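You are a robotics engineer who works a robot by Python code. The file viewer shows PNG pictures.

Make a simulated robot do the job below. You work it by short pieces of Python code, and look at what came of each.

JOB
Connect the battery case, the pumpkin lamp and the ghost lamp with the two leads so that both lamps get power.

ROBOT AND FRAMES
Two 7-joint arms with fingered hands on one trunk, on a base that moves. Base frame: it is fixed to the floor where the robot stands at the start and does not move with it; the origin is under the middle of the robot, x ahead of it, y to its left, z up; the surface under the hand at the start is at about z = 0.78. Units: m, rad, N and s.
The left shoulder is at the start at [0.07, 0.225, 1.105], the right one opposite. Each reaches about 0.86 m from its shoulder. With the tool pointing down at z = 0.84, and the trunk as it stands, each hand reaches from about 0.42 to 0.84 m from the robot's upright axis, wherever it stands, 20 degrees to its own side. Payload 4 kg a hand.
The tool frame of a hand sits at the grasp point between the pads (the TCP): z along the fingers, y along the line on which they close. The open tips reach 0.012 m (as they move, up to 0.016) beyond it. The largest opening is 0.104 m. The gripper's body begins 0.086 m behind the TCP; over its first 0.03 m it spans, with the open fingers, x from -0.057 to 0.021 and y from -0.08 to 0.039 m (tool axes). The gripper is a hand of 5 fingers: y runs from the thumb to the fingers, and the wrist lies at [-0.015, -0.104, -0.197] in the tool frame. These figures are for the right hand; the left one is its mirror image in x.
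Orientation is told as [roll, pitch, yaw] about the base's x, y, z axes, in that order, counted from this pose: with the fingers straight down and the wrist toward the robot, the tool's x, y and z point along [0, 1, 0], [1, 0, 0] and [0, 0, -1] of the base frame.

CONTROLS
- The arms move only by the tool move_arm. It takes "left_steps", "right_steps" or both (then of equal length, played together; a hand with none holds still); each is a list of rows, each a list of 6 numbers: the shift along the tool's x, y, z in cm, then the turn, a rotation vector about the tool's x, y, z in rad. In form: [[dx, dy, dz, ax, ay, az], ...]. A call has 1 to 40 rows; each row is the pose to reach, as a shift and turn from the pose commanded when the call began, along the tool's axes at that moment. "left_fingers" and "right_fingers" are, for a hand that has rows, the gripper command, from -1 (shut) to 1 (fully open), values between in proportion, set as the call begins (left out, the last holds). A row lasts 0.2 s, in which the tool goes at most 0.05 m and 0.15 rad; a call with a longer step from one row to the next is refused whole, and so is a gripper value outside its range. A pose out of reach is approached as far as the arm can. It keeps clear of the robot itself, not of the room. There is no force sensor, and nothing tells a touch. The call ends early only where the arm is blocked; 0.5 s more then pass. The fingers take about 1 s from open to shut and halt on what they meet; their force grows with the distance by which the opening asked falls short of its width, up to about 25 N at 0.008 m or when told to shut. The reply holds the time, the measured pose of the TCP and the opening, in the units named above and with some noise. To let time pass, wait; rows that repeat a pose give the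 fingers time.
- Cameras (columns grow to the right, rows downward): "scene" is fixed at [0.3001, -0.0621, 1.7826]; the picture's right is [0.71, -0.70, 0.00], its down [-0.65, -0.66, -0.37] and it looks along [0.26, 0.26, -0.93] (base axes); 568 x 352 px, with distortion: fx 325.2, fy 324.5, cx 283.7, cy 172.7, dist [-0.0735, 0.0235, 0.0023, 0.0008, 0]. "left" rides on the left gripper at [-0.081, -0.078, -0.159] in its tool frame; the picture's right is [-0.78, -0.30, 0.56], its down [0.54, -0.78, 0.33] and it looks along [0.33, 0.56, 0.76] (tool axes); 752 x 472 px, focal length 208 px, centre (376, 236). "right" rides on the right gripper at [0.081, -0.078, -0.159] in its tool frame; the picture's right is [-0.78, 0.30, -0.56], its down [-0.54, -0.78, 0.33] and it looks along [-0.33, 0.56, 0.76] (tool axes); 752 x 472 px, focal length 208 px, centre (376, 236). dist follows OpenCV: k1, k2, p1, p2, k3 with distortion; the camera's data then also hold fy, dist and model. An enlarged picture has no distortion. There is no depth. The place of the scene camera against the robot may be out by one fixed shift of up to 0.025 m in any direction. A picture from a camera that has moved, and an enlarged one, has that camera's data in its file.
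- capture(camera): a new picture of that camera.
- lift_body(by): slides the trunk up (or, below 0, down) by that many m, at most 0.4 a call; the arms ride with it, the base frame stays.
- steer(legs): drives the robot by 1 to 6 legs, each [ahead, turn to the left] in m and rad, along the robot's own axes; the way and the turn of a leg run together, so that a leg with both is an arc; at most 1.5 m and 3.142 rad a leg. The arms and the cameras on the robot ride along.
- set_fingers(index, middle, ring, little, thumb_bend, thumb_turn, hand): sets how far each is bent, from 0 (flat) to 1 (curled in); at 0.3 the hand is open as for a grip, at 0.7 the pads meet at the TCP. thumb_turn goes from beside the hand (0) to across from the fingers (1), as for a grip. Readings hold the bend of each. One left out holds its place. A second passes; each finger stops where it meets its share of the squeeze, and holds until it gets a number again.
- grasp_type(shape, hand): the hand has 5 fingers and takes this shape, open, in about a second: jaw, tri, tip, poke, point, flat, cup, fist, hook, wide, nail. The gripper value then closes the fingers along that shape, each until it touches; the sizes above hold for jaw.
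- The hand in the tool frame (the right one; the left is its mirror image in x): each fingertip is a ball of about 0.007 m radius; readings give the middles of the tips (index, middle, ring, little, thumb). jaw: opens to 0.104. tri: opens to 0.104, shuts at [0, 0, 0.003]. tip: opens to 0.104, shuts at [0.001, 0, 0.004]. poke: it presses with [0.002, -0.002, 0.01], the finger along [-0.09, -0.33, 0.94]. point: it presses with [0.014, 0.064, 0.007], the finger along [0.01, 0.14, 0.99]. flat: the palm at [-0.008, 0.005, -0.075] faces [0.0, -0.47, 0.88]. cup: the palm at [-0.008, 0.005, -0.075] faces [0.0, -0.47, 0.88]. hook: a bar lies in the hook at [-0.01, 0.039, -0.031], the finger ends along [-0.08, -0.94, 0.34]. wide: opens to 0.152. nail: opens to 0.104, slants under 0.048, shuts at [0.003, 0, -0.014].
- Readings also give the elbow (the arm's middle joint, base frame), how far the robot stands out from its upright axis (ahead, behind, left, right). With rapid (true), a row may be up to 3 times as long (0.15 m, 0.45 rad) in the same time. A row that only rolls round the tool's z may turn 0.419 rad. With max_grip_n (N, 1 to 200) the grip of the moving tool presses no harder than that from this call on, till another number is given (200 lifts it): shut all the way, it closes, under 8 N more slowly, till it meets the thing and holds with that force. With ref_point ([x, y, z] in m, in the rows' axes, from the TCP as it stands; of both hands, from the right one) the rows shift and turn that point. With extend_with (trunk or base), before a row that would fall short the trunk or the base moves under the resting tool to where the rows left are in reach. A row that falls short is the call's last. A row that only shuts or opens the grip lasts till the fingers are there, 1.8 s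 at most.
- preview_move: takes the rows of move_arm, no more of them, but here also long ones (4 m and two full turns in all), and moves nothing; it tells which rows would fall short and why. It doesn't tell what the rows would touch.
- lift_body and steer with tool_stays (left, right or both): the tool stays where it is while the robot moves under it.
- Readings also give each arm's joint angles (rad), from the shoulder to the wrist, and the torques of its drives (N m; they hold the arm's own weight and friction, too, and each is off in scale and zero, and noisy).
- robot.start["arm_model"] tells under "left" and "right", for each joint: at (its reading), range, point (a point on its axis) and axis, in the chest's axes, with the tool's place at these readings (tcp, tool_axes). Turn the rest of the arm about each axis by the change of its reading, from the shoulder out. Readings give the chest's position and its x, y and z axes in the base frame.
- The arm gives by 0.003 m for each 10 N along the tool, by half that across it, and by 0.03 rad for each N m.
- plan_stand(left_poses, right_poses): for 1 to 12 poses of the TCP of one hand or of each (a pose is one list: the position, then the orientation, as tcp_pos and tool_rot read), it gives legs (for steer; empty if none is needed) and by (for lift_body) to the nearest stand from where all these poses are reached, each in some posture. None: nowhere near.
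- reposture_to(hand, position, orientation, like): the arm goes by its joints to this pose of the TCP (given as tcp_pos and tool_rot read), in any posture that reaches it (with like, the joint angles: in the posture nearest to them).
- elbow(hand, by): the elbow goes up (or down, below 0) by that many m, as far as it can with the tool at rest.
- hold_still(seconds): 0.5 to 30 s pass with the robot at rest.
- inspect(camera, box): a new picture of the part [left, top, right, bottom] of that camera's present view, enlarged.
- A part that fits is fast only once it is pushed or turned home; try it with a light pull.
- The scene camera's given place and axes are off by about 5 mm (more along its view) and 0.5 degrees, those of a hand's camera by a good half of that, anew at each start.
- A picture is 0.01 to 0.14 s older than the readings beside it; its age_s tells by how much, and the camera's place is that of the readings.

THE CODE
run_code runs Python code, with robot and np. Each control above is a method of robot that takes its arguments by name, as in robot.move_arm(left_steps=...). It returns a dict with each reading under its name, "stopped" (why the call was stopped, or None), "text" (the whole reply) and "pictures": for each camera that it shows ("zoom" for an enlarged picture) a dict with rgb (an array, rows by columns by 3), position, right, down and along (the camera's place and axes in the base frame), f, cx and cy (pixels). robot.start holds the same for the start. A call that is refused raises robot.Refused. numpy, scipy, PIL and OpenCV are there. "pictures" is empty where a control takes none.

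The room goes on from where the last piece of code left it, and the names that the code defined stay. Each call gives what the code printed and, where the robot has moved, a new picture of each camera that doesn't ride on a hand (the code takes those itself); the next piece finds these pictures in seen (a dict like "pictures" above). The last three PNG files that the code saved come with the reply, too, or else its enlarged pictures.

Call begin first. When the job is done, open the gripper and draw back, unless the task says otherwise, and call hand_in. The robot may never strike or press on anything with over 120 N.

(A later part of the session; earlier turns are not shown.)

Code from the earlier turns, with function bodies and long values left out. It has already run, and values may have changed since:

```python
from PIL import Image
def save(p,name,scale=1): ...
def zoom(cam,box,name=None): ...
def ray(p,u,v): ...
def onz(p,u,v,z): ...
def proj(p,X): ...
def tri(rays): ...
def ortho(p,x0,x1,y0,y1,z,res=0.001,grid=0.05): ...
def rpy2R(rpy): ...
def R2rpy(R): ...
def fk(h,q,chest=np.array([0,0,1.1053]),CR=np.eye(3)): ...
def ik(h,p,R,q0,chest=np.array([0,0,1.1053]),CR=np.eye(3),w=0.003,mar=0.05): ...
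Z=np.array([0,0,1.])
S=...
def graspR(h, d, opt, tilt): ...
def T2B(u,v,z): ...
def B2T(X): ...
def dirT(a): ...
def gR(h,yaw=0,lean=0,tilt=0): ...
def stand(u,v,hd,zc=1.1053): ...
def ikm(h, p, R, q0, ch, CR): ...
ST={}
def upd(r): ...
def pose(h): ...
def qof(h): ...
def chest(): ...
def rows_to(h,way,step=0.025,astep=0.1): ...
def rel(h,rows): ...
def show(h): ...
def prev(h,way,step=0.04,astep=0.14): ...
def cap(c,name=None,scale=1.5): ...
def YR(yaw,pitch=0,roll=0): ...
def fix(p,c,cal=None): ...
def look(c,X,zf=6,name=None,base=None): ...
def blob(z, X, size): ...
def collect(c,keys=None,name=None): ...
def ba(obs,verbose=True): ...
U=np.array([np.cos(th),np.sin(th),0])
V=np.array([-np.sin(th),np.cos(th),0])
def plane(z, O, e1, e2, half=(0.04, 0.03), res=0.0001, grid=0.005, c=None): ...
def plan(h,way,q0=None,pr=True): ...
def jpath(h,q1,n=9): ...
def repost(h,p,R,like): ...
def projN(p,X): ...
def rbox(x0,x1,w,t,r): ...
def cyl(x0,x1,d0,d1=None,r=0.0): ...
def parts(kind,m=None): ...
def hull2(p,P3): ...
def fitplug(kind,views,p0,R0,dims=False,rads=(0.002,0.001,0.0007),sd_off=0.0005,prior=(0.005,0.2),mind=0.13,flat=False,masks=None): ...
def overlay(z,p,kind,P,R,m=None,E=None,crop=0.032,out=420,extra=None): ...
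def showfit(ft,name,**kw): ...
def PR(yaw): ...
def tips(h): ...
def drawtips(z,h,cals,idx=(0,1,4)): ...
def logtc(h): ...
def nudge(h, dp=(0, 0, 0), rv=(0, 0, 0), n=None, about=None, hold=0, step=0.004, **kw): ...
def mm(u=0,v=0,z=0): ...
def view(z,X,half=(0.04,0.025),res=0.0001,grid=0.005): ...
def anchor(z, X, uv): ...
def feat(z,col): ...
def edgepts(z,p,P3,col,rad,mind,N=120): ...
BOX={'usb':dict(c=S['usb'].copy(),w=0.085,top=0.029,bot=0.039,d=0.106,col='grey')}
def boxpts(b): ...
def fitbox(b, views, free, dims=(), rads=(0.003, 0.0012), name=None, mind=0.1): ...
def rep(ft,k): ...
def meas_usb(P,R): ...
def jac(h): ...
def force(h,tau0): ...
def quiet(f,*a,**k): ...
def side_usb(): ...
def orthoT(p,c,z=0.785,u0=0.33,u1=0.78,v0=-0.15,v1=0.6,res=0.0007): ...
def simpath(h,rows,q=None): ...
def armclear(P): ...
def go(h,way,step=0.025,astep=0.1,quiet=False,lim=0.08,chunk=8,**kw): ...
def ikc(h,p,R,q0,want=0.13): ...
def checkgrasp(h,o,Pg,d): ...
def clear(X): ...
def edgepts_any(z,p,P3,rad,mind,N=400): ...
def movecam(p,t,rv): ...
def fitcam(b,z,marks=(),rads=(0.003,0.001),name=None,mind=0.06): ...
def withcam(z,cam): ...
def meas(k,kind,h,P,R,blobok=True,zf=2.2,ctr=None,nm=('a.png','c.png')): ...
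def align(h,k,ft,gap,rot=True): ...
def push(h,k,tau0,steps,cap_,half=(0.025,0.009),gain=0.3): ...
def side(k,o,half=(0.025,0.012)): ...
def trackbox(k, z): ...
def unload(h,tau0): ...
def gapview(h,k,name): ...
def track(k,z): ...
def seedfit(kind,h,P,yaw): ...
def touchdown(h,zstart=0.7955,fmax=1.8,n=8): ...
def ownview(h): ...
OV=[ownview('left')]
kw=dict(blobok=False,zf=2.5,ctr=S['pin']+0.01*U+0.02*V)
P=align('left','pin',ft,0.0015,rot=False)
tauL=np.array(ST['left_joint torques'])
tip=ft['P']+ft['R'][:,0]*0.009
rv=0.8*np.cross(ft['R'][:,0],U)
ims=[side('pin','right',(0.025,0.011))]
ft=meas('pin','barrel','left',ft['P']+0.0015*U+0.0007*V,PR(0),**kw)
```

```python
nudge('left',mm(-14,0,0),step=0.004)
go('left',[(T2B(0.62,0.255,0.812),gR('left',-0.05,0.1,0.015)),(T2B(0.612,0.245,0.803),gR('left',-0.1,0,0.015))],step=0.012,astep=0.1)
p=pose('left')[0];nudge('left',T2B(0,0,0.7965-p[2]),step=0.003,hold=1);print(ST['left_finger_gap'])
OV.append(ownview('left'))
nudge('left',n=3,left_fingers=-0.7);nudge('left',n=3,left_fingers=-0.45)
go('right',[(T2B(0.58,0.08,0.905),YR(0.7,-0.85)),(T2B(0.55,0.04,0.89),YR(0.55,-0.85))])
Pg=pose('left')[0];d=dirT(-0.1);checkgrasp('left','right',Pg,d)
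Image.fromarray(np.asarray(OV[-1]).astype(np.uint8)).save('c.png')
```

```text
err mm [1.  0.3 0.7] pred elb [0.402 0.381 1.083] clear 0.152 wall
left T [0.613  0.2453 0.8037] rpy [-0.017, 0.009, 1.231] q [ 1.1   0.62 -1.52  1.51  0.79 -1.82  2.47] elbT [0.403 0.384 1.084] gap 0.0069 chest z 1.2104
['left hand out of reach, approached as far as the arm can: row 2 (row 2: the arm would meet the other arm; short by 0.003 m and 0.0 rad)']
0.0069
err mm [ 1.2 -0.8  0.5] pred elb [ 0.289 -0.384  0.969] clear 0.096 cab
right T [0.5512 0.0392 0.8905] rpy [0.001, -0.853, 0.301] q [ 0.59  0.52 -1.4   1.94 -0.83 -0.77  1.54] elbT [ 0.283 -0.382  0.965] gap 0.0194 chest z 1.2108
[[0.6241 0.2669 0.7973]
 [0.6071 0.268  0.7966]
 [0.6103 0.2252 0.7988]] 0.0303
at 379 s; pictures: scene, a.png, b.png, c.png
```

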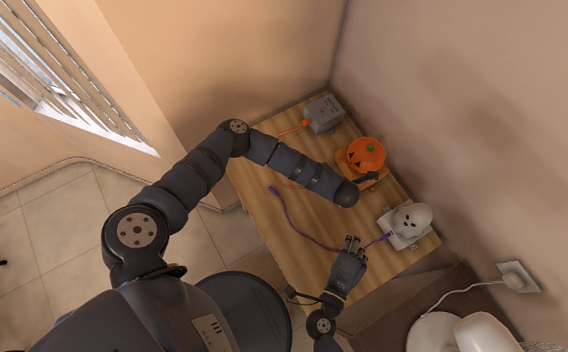

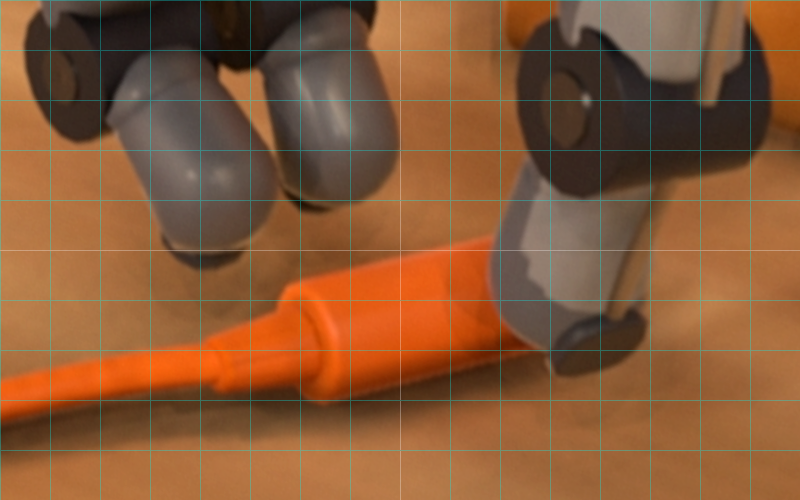

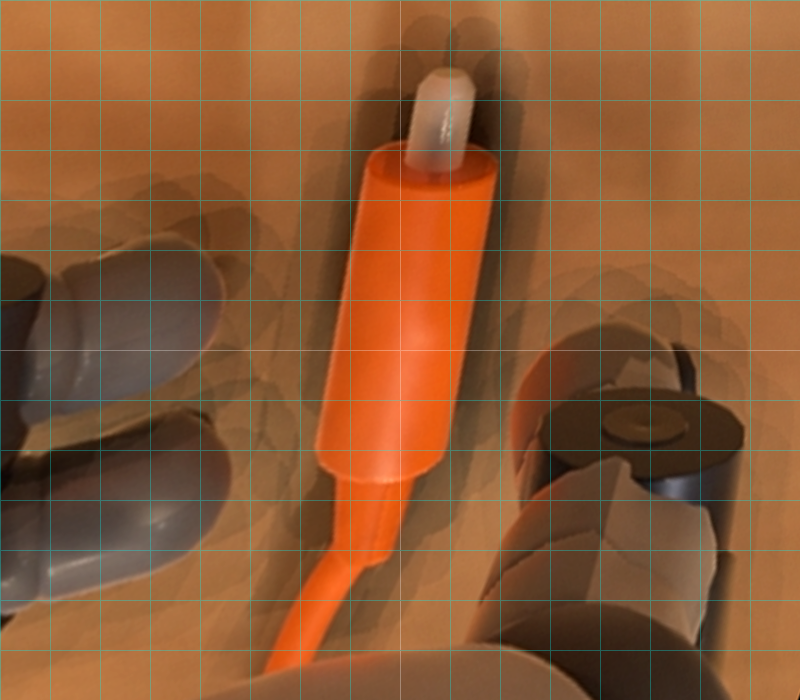

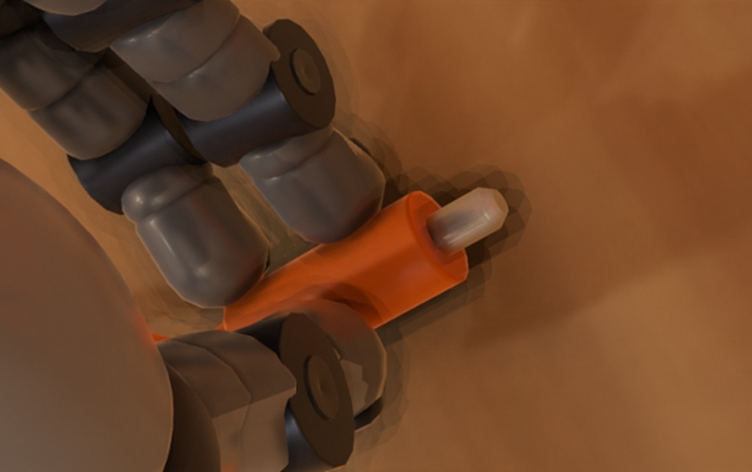

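```python
fb,yb=seedfit('barrel','left',np.r_[(Pg+0.0178*d-0.003*np.cross(Z,d))[:2],0.7878],-0.27)
d=dirT(yb);Pg=fb['P']-0.018*d+0.004*np.cross(Z,d);Pg[2]=0.799;Rg=gR('left',yb,0,0.015)
go('left',[(Pg+0.003*Z,Rg),(Pg,Rg)],step=0.008)
checkgrasp('left','right',Pg,d)
```

```text
front T [0.6302 0.2407 0.7873] yaw -0.284 pitch(up) -0.000 roll -0.003 off [ 0.25 -1.49 -0.49  0.91] {'L': 0.03, 'w': 0.012, 'l': 0.009, 'tw': 0.0055}
err mm [ 0.3 -0.5 -0.2] pred elb [0.396 0.396 1.09 ] clear 0.181 wall
left T [0.6144 0.2491 0.7988] rpy [-0.01, 0.0, 1.029] q [ 1.12  0.66 -1.59  1.58  0.73 -1.73  2.34] elbT [0.397 0.395 1.088] gap 0.0303 chest z 1.2108
[[0.6291 0.2668 0.7949]
 [0.6126 0.2713 0.7943]
 [0.6072 0.2287 0.796 ]] 0.0303
at 380 s; pictures: scene, c.png, a.png, b.png
```

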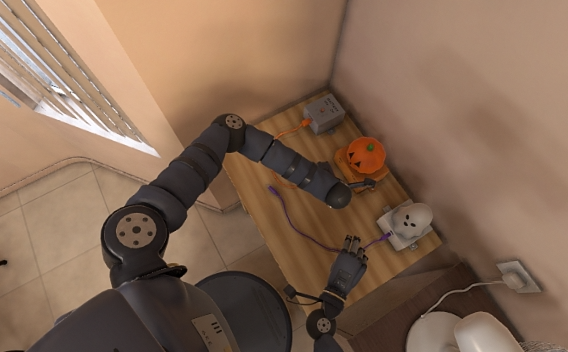

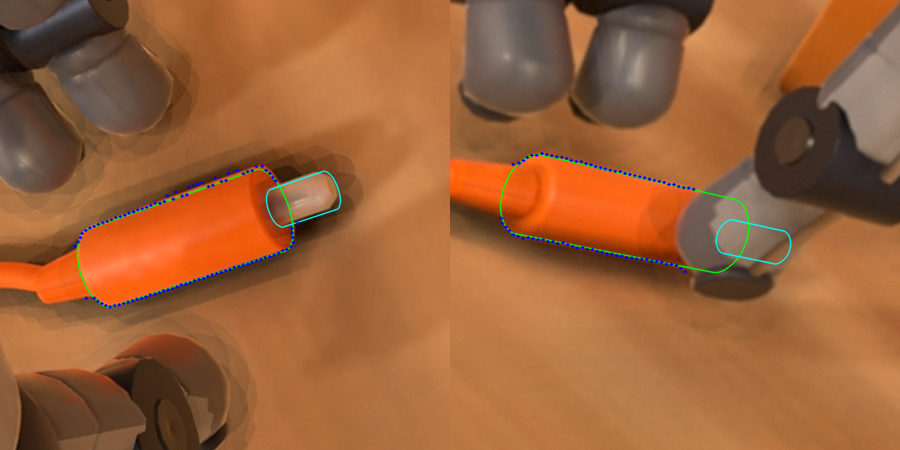

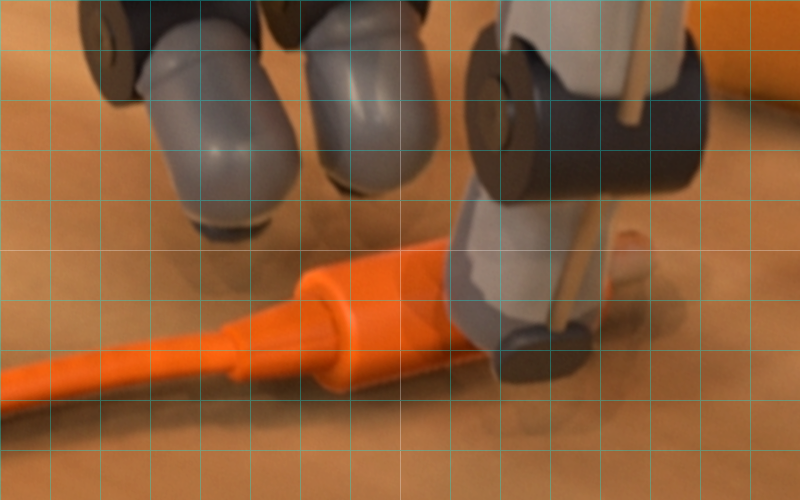

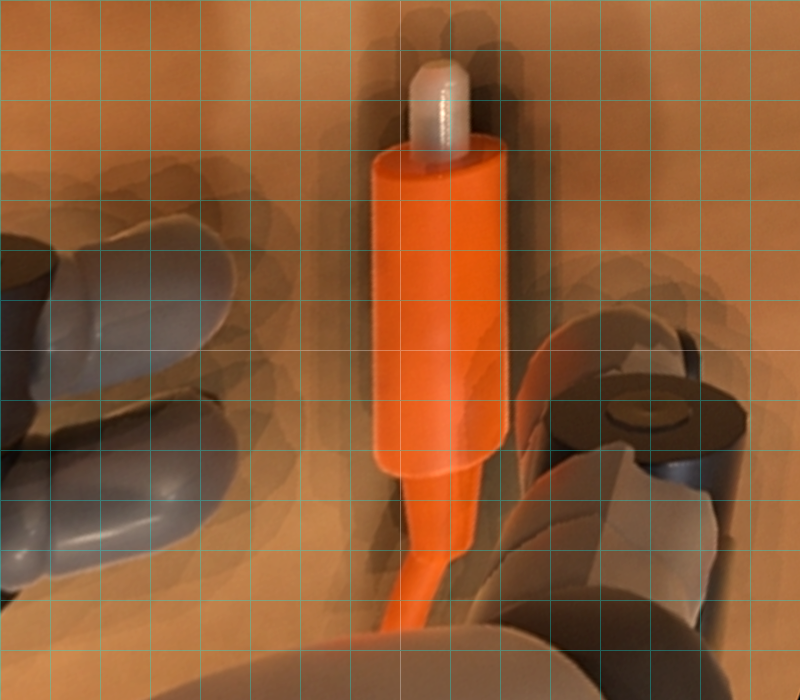

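```python
nudge('left',0.0006*d)
touchdown('left',0.794,fmax=2.5)
nudge('left',n=3,left_fingers=-1,max_grip_n=4);print(ST['left_finger_gap'],ST['left_fingertips'])
nudge('left',mm(0,0,32),step=0.008)
OV=[ownview('left')]
Re=gR('left',0,0.785,0.015);Ce=T2B(0.709,0.3064,0.8526);ez=Re[:,2];ey=Re[:,1]
tcpE=Ce-0.0068*ez+0.002*ey-0.003*U
print(B2T(tcpE))
go('left',[(T2B(0.63,0.29,0.865),gR('left',0,0.4,0.015)),(tcpE-0.014*ez-0.05*U,Re),(tcpE-0.014*ez,Re)],step=0.015,astep=0.08)
OV.append(ownview('left'));cap('left','left.png');look('right',Ce,4,'a.png')
Image.fromarray(np.concatenate([np.asarray(o)[100:380] for o in OV[-2:]],0).astype(np.uint8)).save('b.png');print(ST['left_finger_gap'])
```

```text
[-1.2 -0.3  2. ] 0.7916 | [-0.9 -0.4 -0.7] 0.7914 | [ 0.3 -0.1 -4.1] 0.7919 | 
0.0044 [[-0.0078, 0.0096, 0.0046], [0.0096, 0.0094, 0.0055], [0.0241, -0.0067, -0.0589], [0.0355, -0.008, -0.065], [-0.0001, -0.0135, 0.0048]]
[0.7059 0.3126 0.856 ]
err mm [-0.5 -2.5 -1.5] pred elb [0.382 0.429 1.118] clear 0.109 wall
left T [0.7052 0.32   0.8644] rpy [-0.008, 0.779, 1.316] q [ 1.15  0.78 -1.2   0.98  1.42 -1.43  1.76] elbT [0.383 0.425 1.115] gap 0.0044 chest z 1.2092
0.0044
at 391 s; pictures: scene, left.png, a.png, b.png
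```

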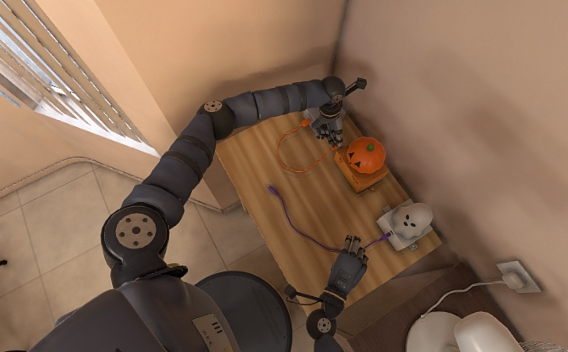

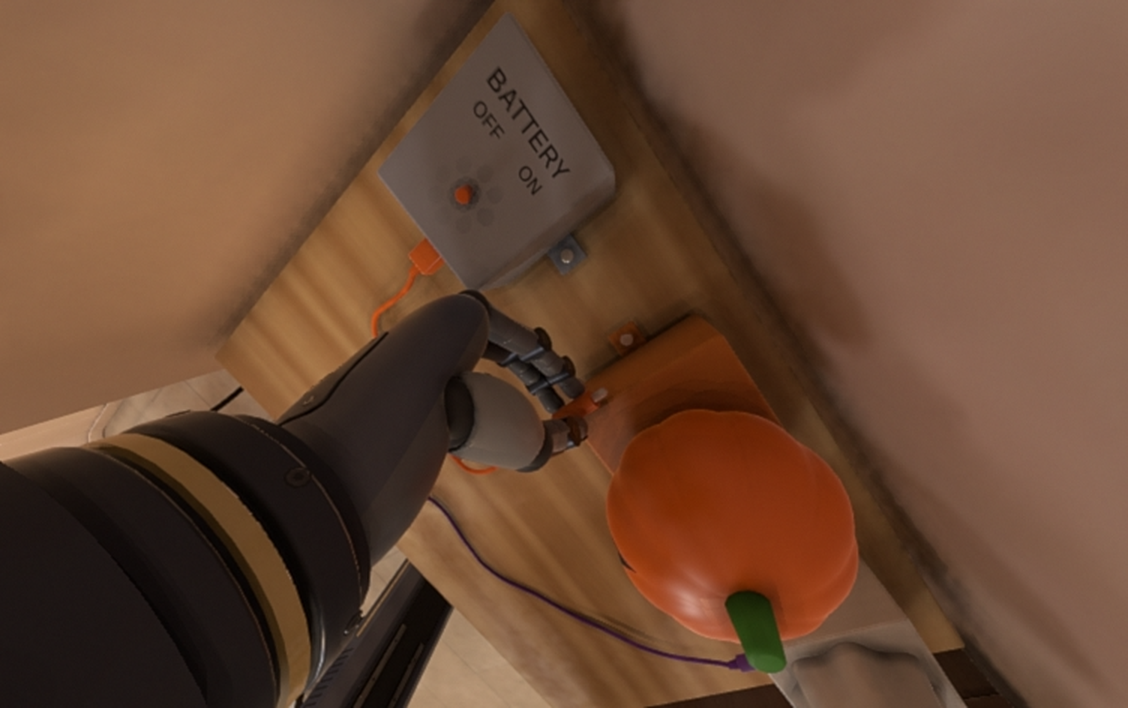

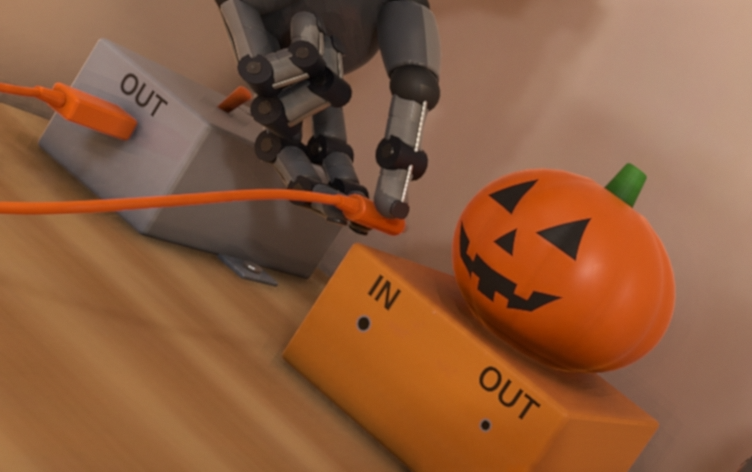

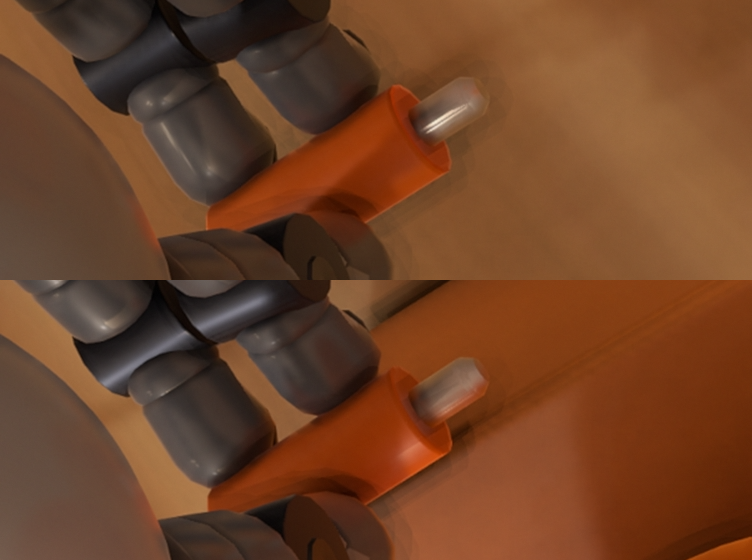

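```python
def meas_edge(P):
    zo=look('right',(S['pin']+Ce)/2,6);zo=anchor(zo,S['pin'],blob(zo,S['pin'],0.006)[1])
    zw=look('left',Ce+0.02*U-0.01*V,2.2);cam=fitcam(BOX['pin'],zw,name='a.png');zh=withcam(look('left',P,6),cam)
    f=fitplug('barrel',[zh,zo],P,PR(0),rads=(0.004,0.002,0.0008),sd_off=0.0003,mind=0.09);showfit(f,'c.png',out=560)
    C=f['P']-0.015*f['R'][:,0];p,R=pose('left');print('centre - contact place: along z %.1f, along y %.1f, u %.1f'%((C-Ce)@ez*1e3,(C-Ce)@ey*1e3,(C-Ce)@U*1e3),'in tool',R.T@(C-p));return f,C
p,R=pose('left');fe,C=meas_edge(p+0.018*U+0.0068*ez-0.003*ey)
```

```text
right anchor shift mm [-1.1719  0.2442]
left cam shift mm [-0.3 -1.6  0.3] turn [-0.0038  0.0001 -0.0013] 191
front T [0.7217 0.3129 0.8611] yaw 0.040 pitch(up) 0.020 roll 0.000 off [-0.05 -0.    0.    0.06] {'L': 0.03, 'w': 0.012, 'l': 0.009, 'tw': 0.0055}
centre - contact place: along z -10.0, along y -1.6, u -2.3 in tool [-0.0015 -0.003   0.008 ]
at 391 s; pictures: a.png, c.png
```

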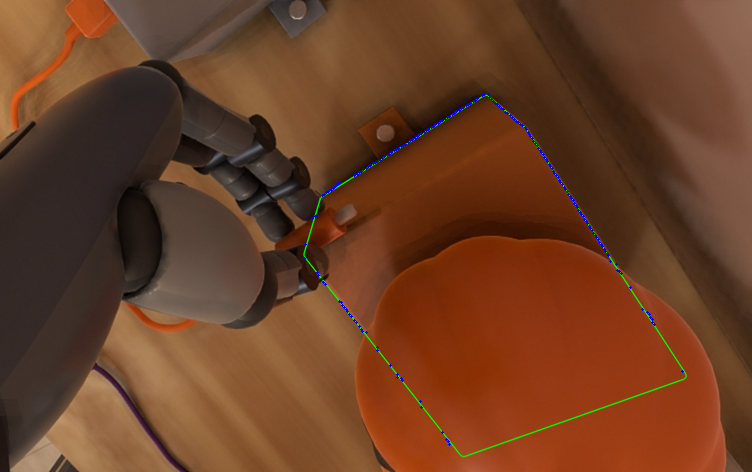

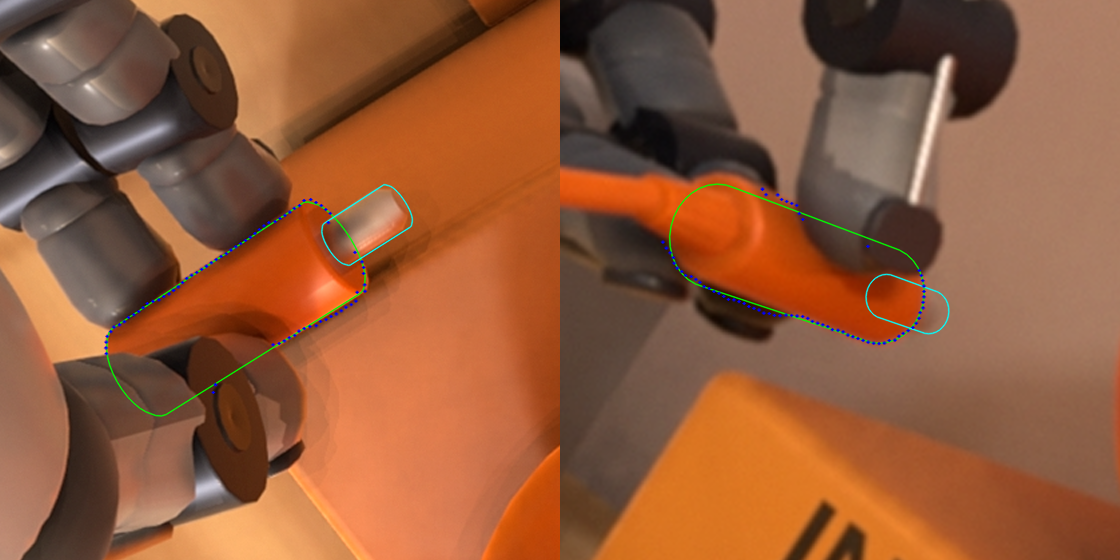

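```python
nudge('left',0.0016*ey+0.002*U+0.008*ez,step=0.003,hold=1)
t0=np.array(ST['left_joint torques']);ims=[];OV=[ownview('left')]
def sv():
    z=look('right',Ce,6);return view(z,Ce,(0.03,0.018),0.0001)
ims.append(sv())
for i in range(4):
    nudge('left',0.002*ez,step=0.001,hold=1);Fq=force('left',t0);print(Fq,ST['left_finger_gap'],[ST['left_fingertips'][j] for j in(0,1,4)])
    ims.append(sv());OV.append(ownview('left'))
    if np.linalg.norm(Fq)>7: break
Image.fromarray(np.concatenate(ims,0)).save('a.png');Image.fromarray(np.concatenate([np.asarray(o)[120:380] for o in OV],0).astype(np.uint8)).save('b.png')
```

```text
[-0.3 -0.3 -0.2] 0.0044 [[-0.0085, 0.0098, 0.0042], [0.0081, 0.009, 0.0039], [-0.0001, -0.0135, 0.0048]]
[-0.5 -2.8 -1.5] 0.0042 [[-0.0085, 0.0098, 0.0042], [0.0081, 0.009, 0.0039], [-0.0001, -0.0135, 0.0048]]
[ 0.6 -3.6 -2.9] 0.0044 [[-0.0072, 0.0107, 0.0041], [0.0081, 0.009, 0.0039], [-0.0001, -0.0135, 0.0048]]
[-0.2 -5.9 -4.8] 0.0046 [[-0.0072, 0.0107, 0.0041], [0.0081, 0.009, 0.0039], [-0.0001, -0.0135, 0.0048]]
at 395 s; pictures: scene, a.png, b.png
```

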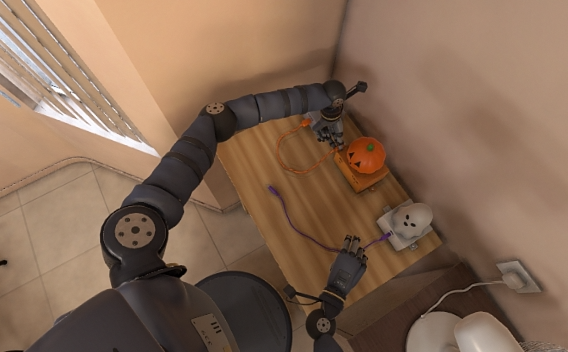

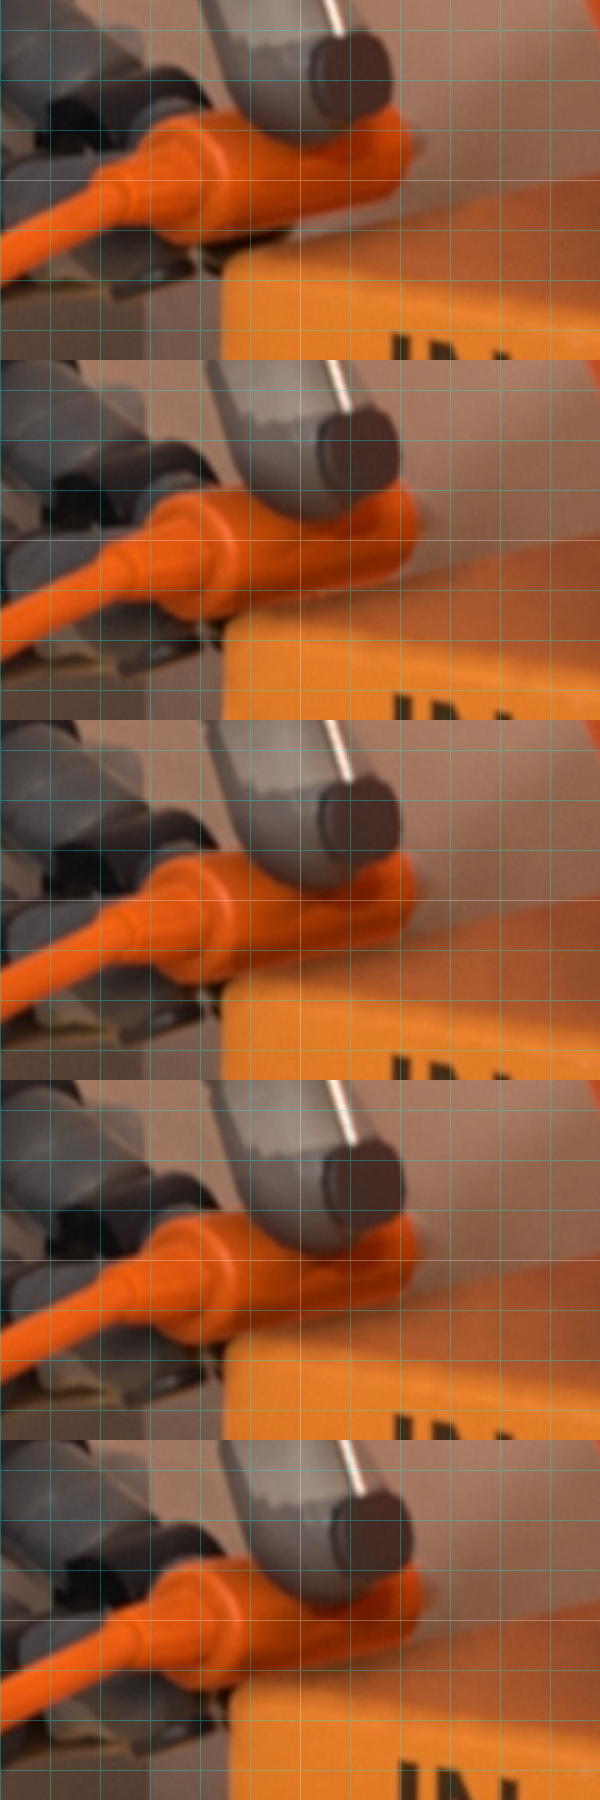

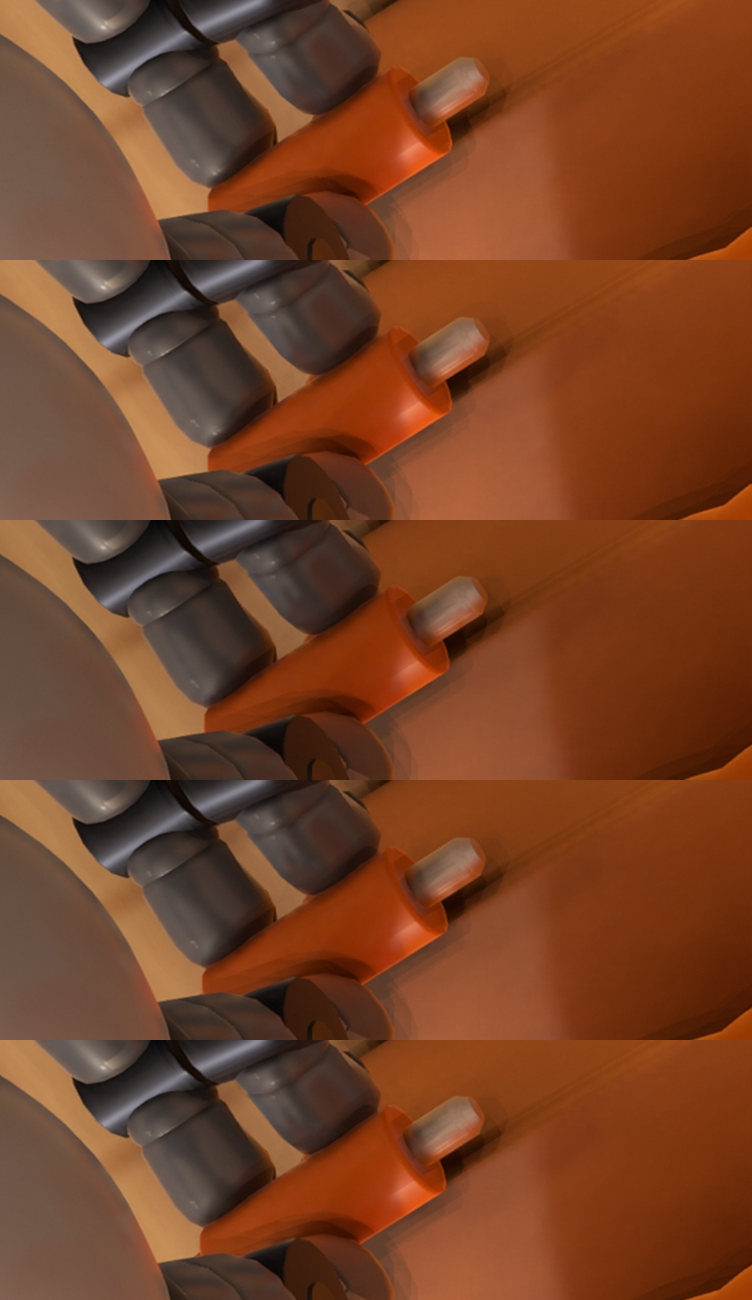

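```python
ims=[ims[0],ims[-1]];OV=[OV[0],OV[-1]]
nudge('left',n=4,left_fingers=-1,max_grip_n=2)
print(force('left',t0),ST['left_finger_gap'],[ST['left_fingertips'][j] for j in(0,1,4)]);ims.append(sv());OV.append(ownview('left'))
Image.fromarray(np.concatenate(ims,0)).save('a.png');Image.fromarray(np.concatenate([np.asarray(o)[120:380] for o in OV],0).astype(np.uint8)).save('b.png')
```

```text
[-0.1 -4.7 -4.5] 0.0052 [[-0.009, 0.0104, 0.0041], [0.0081, 0.009, 0.0039], [-0.0001, -0.0135, 0.0048]]
at 396 s; pictures: scene, a.png, b.png
```

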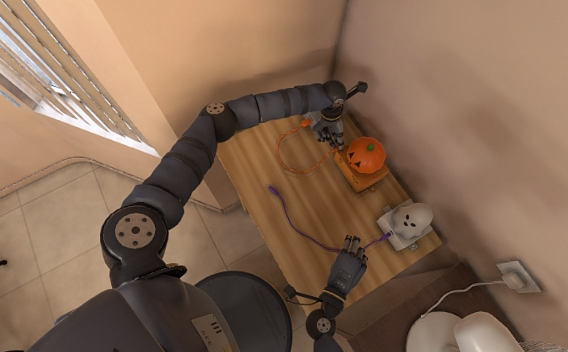

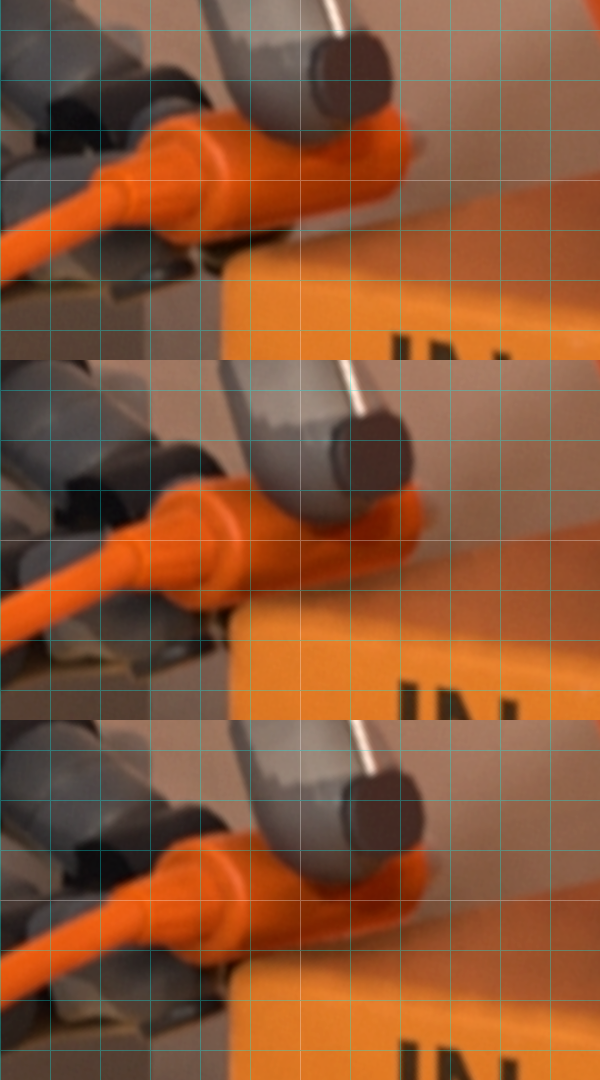

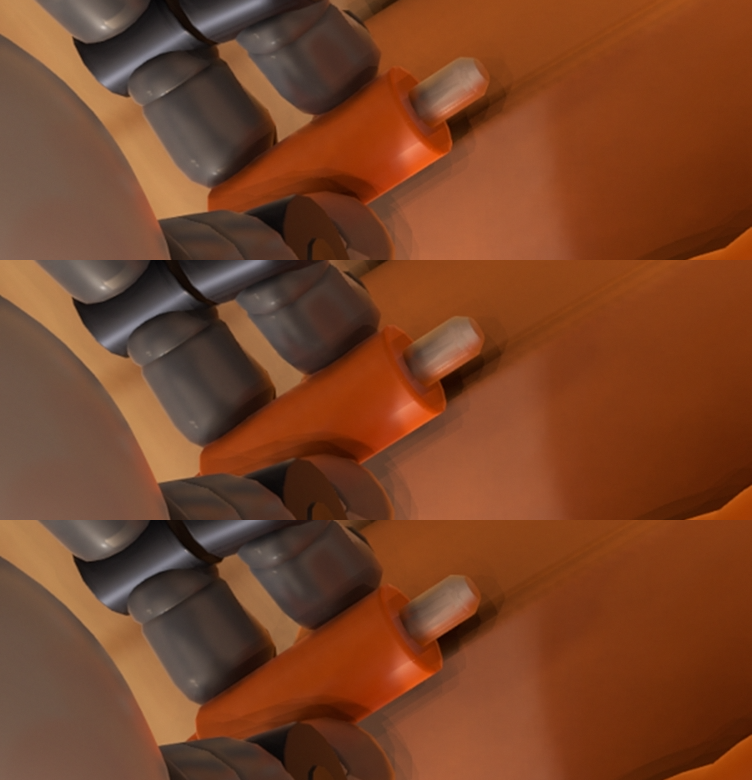

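```python
import inspect as _i
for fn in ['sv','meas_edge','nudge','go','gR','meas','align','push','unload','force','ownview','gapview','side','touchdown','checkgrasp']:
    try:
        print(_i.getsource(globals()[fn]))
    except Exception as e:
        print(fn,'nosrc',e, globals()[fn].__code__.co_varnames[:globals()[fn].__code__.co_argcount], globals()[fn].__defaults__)
show()
print(force('left',t0))
```

```text
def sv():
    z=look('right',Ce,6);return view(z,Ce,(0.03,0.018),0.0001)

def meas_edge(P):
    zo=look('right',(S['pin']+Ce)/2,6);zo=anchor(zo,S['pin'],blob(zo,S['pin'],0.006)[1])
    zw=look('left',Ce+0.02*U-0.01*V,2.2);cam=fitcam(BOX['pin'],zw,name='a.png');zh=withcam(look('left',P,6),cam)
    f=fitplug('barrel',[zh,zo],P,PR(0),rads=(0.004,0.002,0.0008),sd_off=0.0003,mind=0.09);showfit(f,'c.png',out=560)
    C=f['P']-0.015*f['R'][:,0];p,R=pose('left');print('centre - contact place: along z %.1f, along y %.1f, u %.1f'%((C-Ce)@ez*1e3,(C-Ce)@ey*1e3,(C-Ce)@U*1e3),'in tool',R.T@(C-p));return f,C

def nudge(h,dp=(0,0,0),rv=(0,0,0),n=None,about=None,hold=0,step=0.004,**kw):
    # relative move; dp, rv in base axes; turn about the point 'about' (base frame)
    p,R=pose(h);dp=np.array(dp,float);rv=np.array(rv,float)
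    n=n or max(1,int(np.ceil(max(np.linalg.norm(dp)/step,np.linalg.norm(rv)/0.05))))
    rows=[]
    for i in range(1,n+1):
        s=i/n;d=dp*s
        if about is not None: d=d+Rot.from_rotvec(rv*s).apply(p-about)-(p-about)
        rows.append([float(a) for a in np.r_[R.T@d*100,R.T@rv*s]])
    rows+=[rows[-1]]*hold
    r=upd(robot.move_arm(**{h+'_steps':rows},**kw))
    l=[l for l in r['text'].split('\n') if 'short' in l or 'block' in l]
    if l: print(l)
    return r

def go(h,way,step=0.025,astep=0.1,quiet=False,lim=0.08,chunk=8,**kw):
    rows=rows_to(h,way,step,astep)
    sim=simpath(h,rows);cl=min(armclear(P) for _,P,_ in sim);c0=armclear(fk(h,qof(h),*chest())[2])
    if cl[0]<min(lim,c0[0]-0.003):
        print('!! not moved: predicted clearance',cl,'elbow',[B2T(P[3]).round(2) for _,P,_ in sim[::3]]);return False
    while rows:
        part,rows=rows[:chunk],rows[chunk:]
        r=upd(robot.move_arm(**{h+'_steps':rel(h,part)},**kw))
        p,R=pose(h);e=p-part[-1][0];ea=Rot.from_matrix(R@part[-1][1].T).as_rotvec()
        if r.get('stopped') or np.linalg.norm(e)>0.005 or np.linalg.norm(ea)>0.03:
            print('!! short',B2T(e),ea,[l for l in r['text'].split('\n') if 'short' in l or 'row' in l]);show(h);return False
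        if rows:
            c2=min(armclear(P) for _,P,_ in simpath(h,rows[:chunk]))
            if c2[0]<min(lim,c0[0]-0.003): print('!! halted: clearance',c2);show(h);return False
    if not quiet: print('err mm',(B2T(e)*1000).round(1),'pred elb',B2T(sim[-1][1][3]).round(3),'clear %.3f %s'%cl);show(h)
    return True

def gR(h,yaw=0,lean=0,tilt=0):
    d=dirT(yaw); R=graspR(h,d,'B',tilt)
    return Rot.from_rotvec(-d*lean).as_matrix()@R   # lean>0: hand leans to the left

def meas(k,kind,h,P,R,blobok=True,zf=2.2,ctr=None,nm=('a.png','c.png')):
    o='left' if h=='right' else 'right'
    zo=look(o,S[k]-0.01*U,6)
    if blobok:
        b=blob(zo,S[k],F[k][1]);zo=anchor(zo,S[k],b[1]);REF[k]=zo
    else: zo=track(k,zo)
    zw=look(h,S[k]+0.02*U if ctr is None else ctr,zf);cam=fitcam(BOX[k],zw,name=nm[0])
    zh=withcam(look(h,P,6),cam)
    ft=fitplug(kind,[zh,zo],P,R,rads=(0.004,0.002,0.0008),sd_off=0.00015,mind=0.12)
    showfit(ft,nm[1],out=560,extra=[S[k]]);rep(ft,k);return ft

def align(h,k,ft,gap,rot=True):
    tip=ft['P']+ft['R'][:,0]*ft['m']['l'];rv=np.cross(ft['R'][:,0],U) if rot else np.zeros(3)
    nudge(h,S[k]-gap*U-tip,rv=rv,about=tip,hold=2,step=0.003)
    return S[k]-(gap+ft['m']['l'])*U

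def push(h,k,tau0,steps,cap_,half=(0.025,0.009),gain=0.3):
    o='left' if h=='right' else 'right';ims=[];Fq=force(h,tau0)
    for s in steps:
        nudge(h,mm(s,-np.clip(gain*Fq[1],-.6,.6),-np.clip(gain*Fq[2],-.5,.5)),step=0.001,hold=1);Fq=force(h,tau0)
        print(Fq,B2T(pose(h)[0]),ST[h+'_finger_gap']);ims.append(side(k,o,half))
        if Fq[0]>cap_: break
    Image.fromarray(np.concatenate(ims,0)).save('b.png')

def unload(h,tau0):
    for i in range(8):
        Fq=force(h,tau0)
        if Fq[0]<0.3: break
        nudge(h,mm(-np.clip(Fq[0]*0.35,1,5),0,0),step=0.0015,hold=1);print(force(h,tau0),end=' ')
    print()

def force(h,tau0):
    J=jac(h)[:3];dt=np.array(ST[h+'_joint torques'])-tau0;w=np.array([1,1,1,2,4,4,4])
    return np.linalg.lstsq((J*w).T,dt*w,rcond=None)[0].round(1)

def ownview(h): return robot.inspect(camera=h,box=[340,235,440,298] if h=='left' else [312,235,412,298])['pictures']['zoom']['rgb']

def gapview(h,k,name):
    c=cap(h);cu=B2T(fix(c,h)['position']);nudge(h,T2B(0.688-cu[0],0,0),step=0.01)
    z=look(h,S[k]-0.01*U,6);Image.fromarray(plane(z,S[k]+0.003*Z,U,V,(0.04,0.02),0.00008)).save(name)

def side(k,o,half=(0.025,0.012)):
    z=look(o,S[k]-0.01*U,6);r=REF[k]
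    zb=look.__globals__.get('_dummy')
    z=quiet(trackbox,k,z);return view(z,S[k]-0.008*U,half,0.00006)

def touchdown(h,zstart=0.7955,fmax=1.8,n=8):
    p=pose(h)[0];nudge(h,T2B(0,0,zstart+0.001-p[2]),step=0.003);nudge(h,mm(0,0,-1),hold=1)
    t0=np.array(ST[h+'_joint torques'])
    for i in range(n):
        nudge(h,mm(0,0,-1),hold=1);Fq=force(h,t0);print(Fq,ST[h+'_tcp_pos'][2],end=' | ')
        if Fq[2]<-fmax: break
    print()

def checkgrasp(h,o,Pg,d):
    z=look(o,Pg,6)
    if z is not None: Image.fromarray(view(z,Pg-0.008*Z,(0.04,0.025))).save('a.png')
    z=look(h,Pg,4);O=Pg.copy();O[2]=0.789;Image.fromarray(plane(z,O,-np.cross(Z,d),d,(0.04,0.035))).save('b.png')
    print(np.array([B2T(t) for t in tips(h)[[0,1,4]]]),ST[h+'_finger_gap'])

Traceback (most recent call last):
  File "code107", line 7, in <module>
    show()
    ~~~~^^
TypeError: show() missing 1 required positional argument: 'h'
at 396 s; pictures: none, as the robot has not moved
```

```python
show('left');show('right')
print(force('left',t0))
Image.fromarray(sv()).save('b.png')
p,R=pose('left')
print(B2T(p),B2T(Ce),ez,ey)
Image.fromarray(ownview('left')).resize((800,504)).save('a.png')
```

```text
left T [0.7071 0.314  0.8541] rpy [-0.014, 0.778, 1.318] q [ 1.14  0.76 -1.2   0.96  1.41 -1.41  1.77] elbT [0.388 0.422 1.11 ] gap 0.0052 chest z 1.21
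right T [0.5494 0.0393 0.8905] rpy [0.001, -0.855, 0.302] q [ 0.59  0.52 -1.4   1.95 -0.83 -0.77  1.53] elbT [ 0.281 -0.386  0.966] gap 0.0194 chest z 1.21
[-0.1 -4.7 -4.5]
[0.7071 0.314  0.8541] [0.709  0.3064 0.8526] [-0.162  -0.6881 -0.7073] [ 0.1766  0.685  -0.7068]
at 396 s; pictures: b.png, a.png
```

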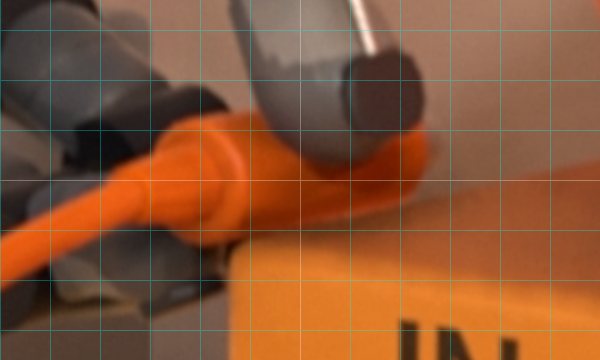

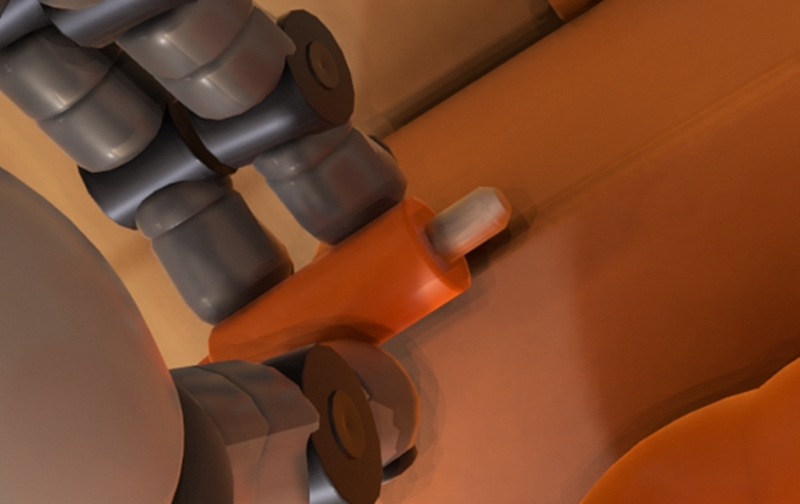

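```python
p,R=pose('left')
P=Ce+0.015*U
f,C=meas_edge(P)
print(np.array([R.T@(t-p) for t in tips('left')]).round(4))
print([k for k in ST.keys() if k.startswith('left')])
print(ST['left_finger_gap'])
```

```text
right anchor shift mm [ 0.6032 -0.3189]
left cam shift mm [-1.2 -1.1  0.3] turn [-0.0032  0.0017 -0.002 ] 185
front T [0.7234 0.3077 0.8534] yaw 0.018 pitch(up) 0.000 roll 0.001 off [ 0.06 -0.01 -0.03 -0.01] {'L': 0.03, 'w': 0.012, 'l': 0.009, 'tw': 0.0055}
centre - contact place: along z -1.3, along y 0.2, u -0.6 in tool [-0.0012 -0.0041  0.0051]
[[-0.009   0.0104  0.0041]
 [ 0.0081  0.009   0.0039]
 [ 0.024  -0.0061 -0.0609]
 [ 0.0358 -0.0076 -0.066 ]
 [-0.0001 -0.0135  0.0048]]
['left_tcp_pos', 'left_tool_rot', 'left_finger_gap', 'left_shape', 'left_bend', 'left_fingertips', 'left_joint angles', 'left_joint torques', 'left_elbow', "left joints allow a turn about the tool's z of", 'left hand out of reach, approached as far as the arm can']
0.0052
at 396 s; pictures: a.png, c.png
```

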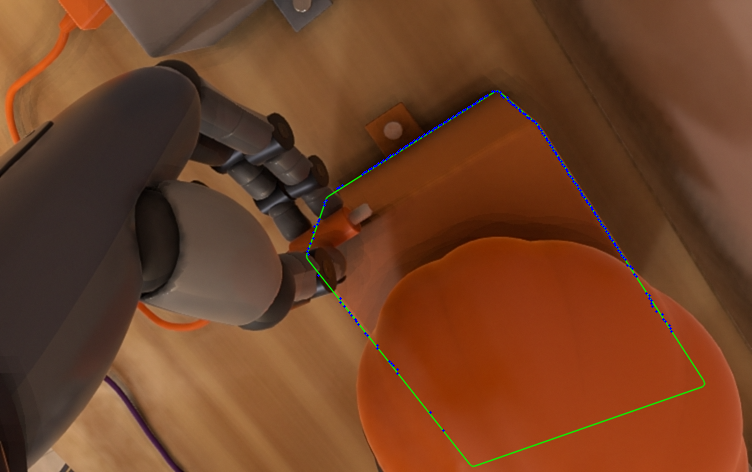

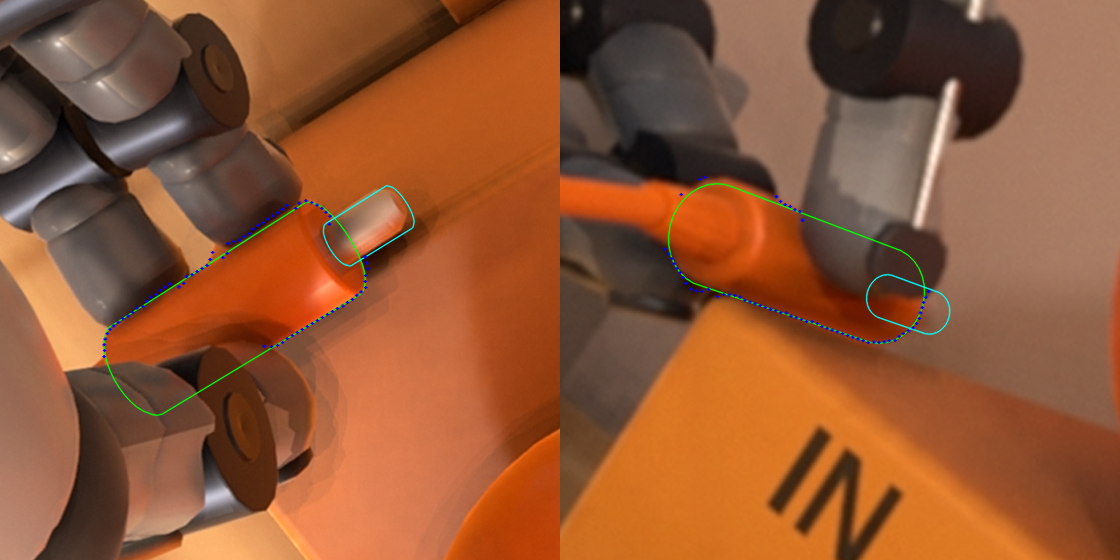

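```python
o0=ownview('left')
nudge('left',ez*0.0012,hold=2,step=0.001);print(force('left',t0))
o1=ownview('left')
nudge('left',(0,0,0),hold=4,left_fingers=-1,max_grip_n=8);print(force('left',t0),ST['left_finger_gap'])
nudge('left',-ez*0.004,hold=1,step=0.002);print(force('left',t0))
nudge('left',(0,0,0),hold=4,left_fingers=-1,max_grip_n=16);print(force('left',t0),ST['left_finger_gap'])
o2=ownview('left')
nudge('left',-ez*0.012,hold=1,step=0.003);print(force('left',t0))
o3=ownview('left')
Image.fromarray(np.concatenate([np.concatenate([o0,o1],1),np.concatenate([o2,o3],1)],0)).save('a.png')
Image.fromarray(sv()).save('b.png')
show('left')
```

```text
[-0.  -2.7 -4.4]
[-0.1 -2.5 -4.4] 0.0047
[-0.2  0.1 -0.2]
[-0.3  0.  -0. ] 0.0035
[-0.9  0.2  1.6]
left T [0.7061 0.3226 0.8635] rpy [-0.009, 0.779, 1.317] q [ 1.15  0.78 -1.19  0.97  1.42 -1.43  1.76] elbT [0.382 0.428 1.115] gap 0.0044 chest z 1.21
at 401 s; pictures: scene, a.png, b.png
```

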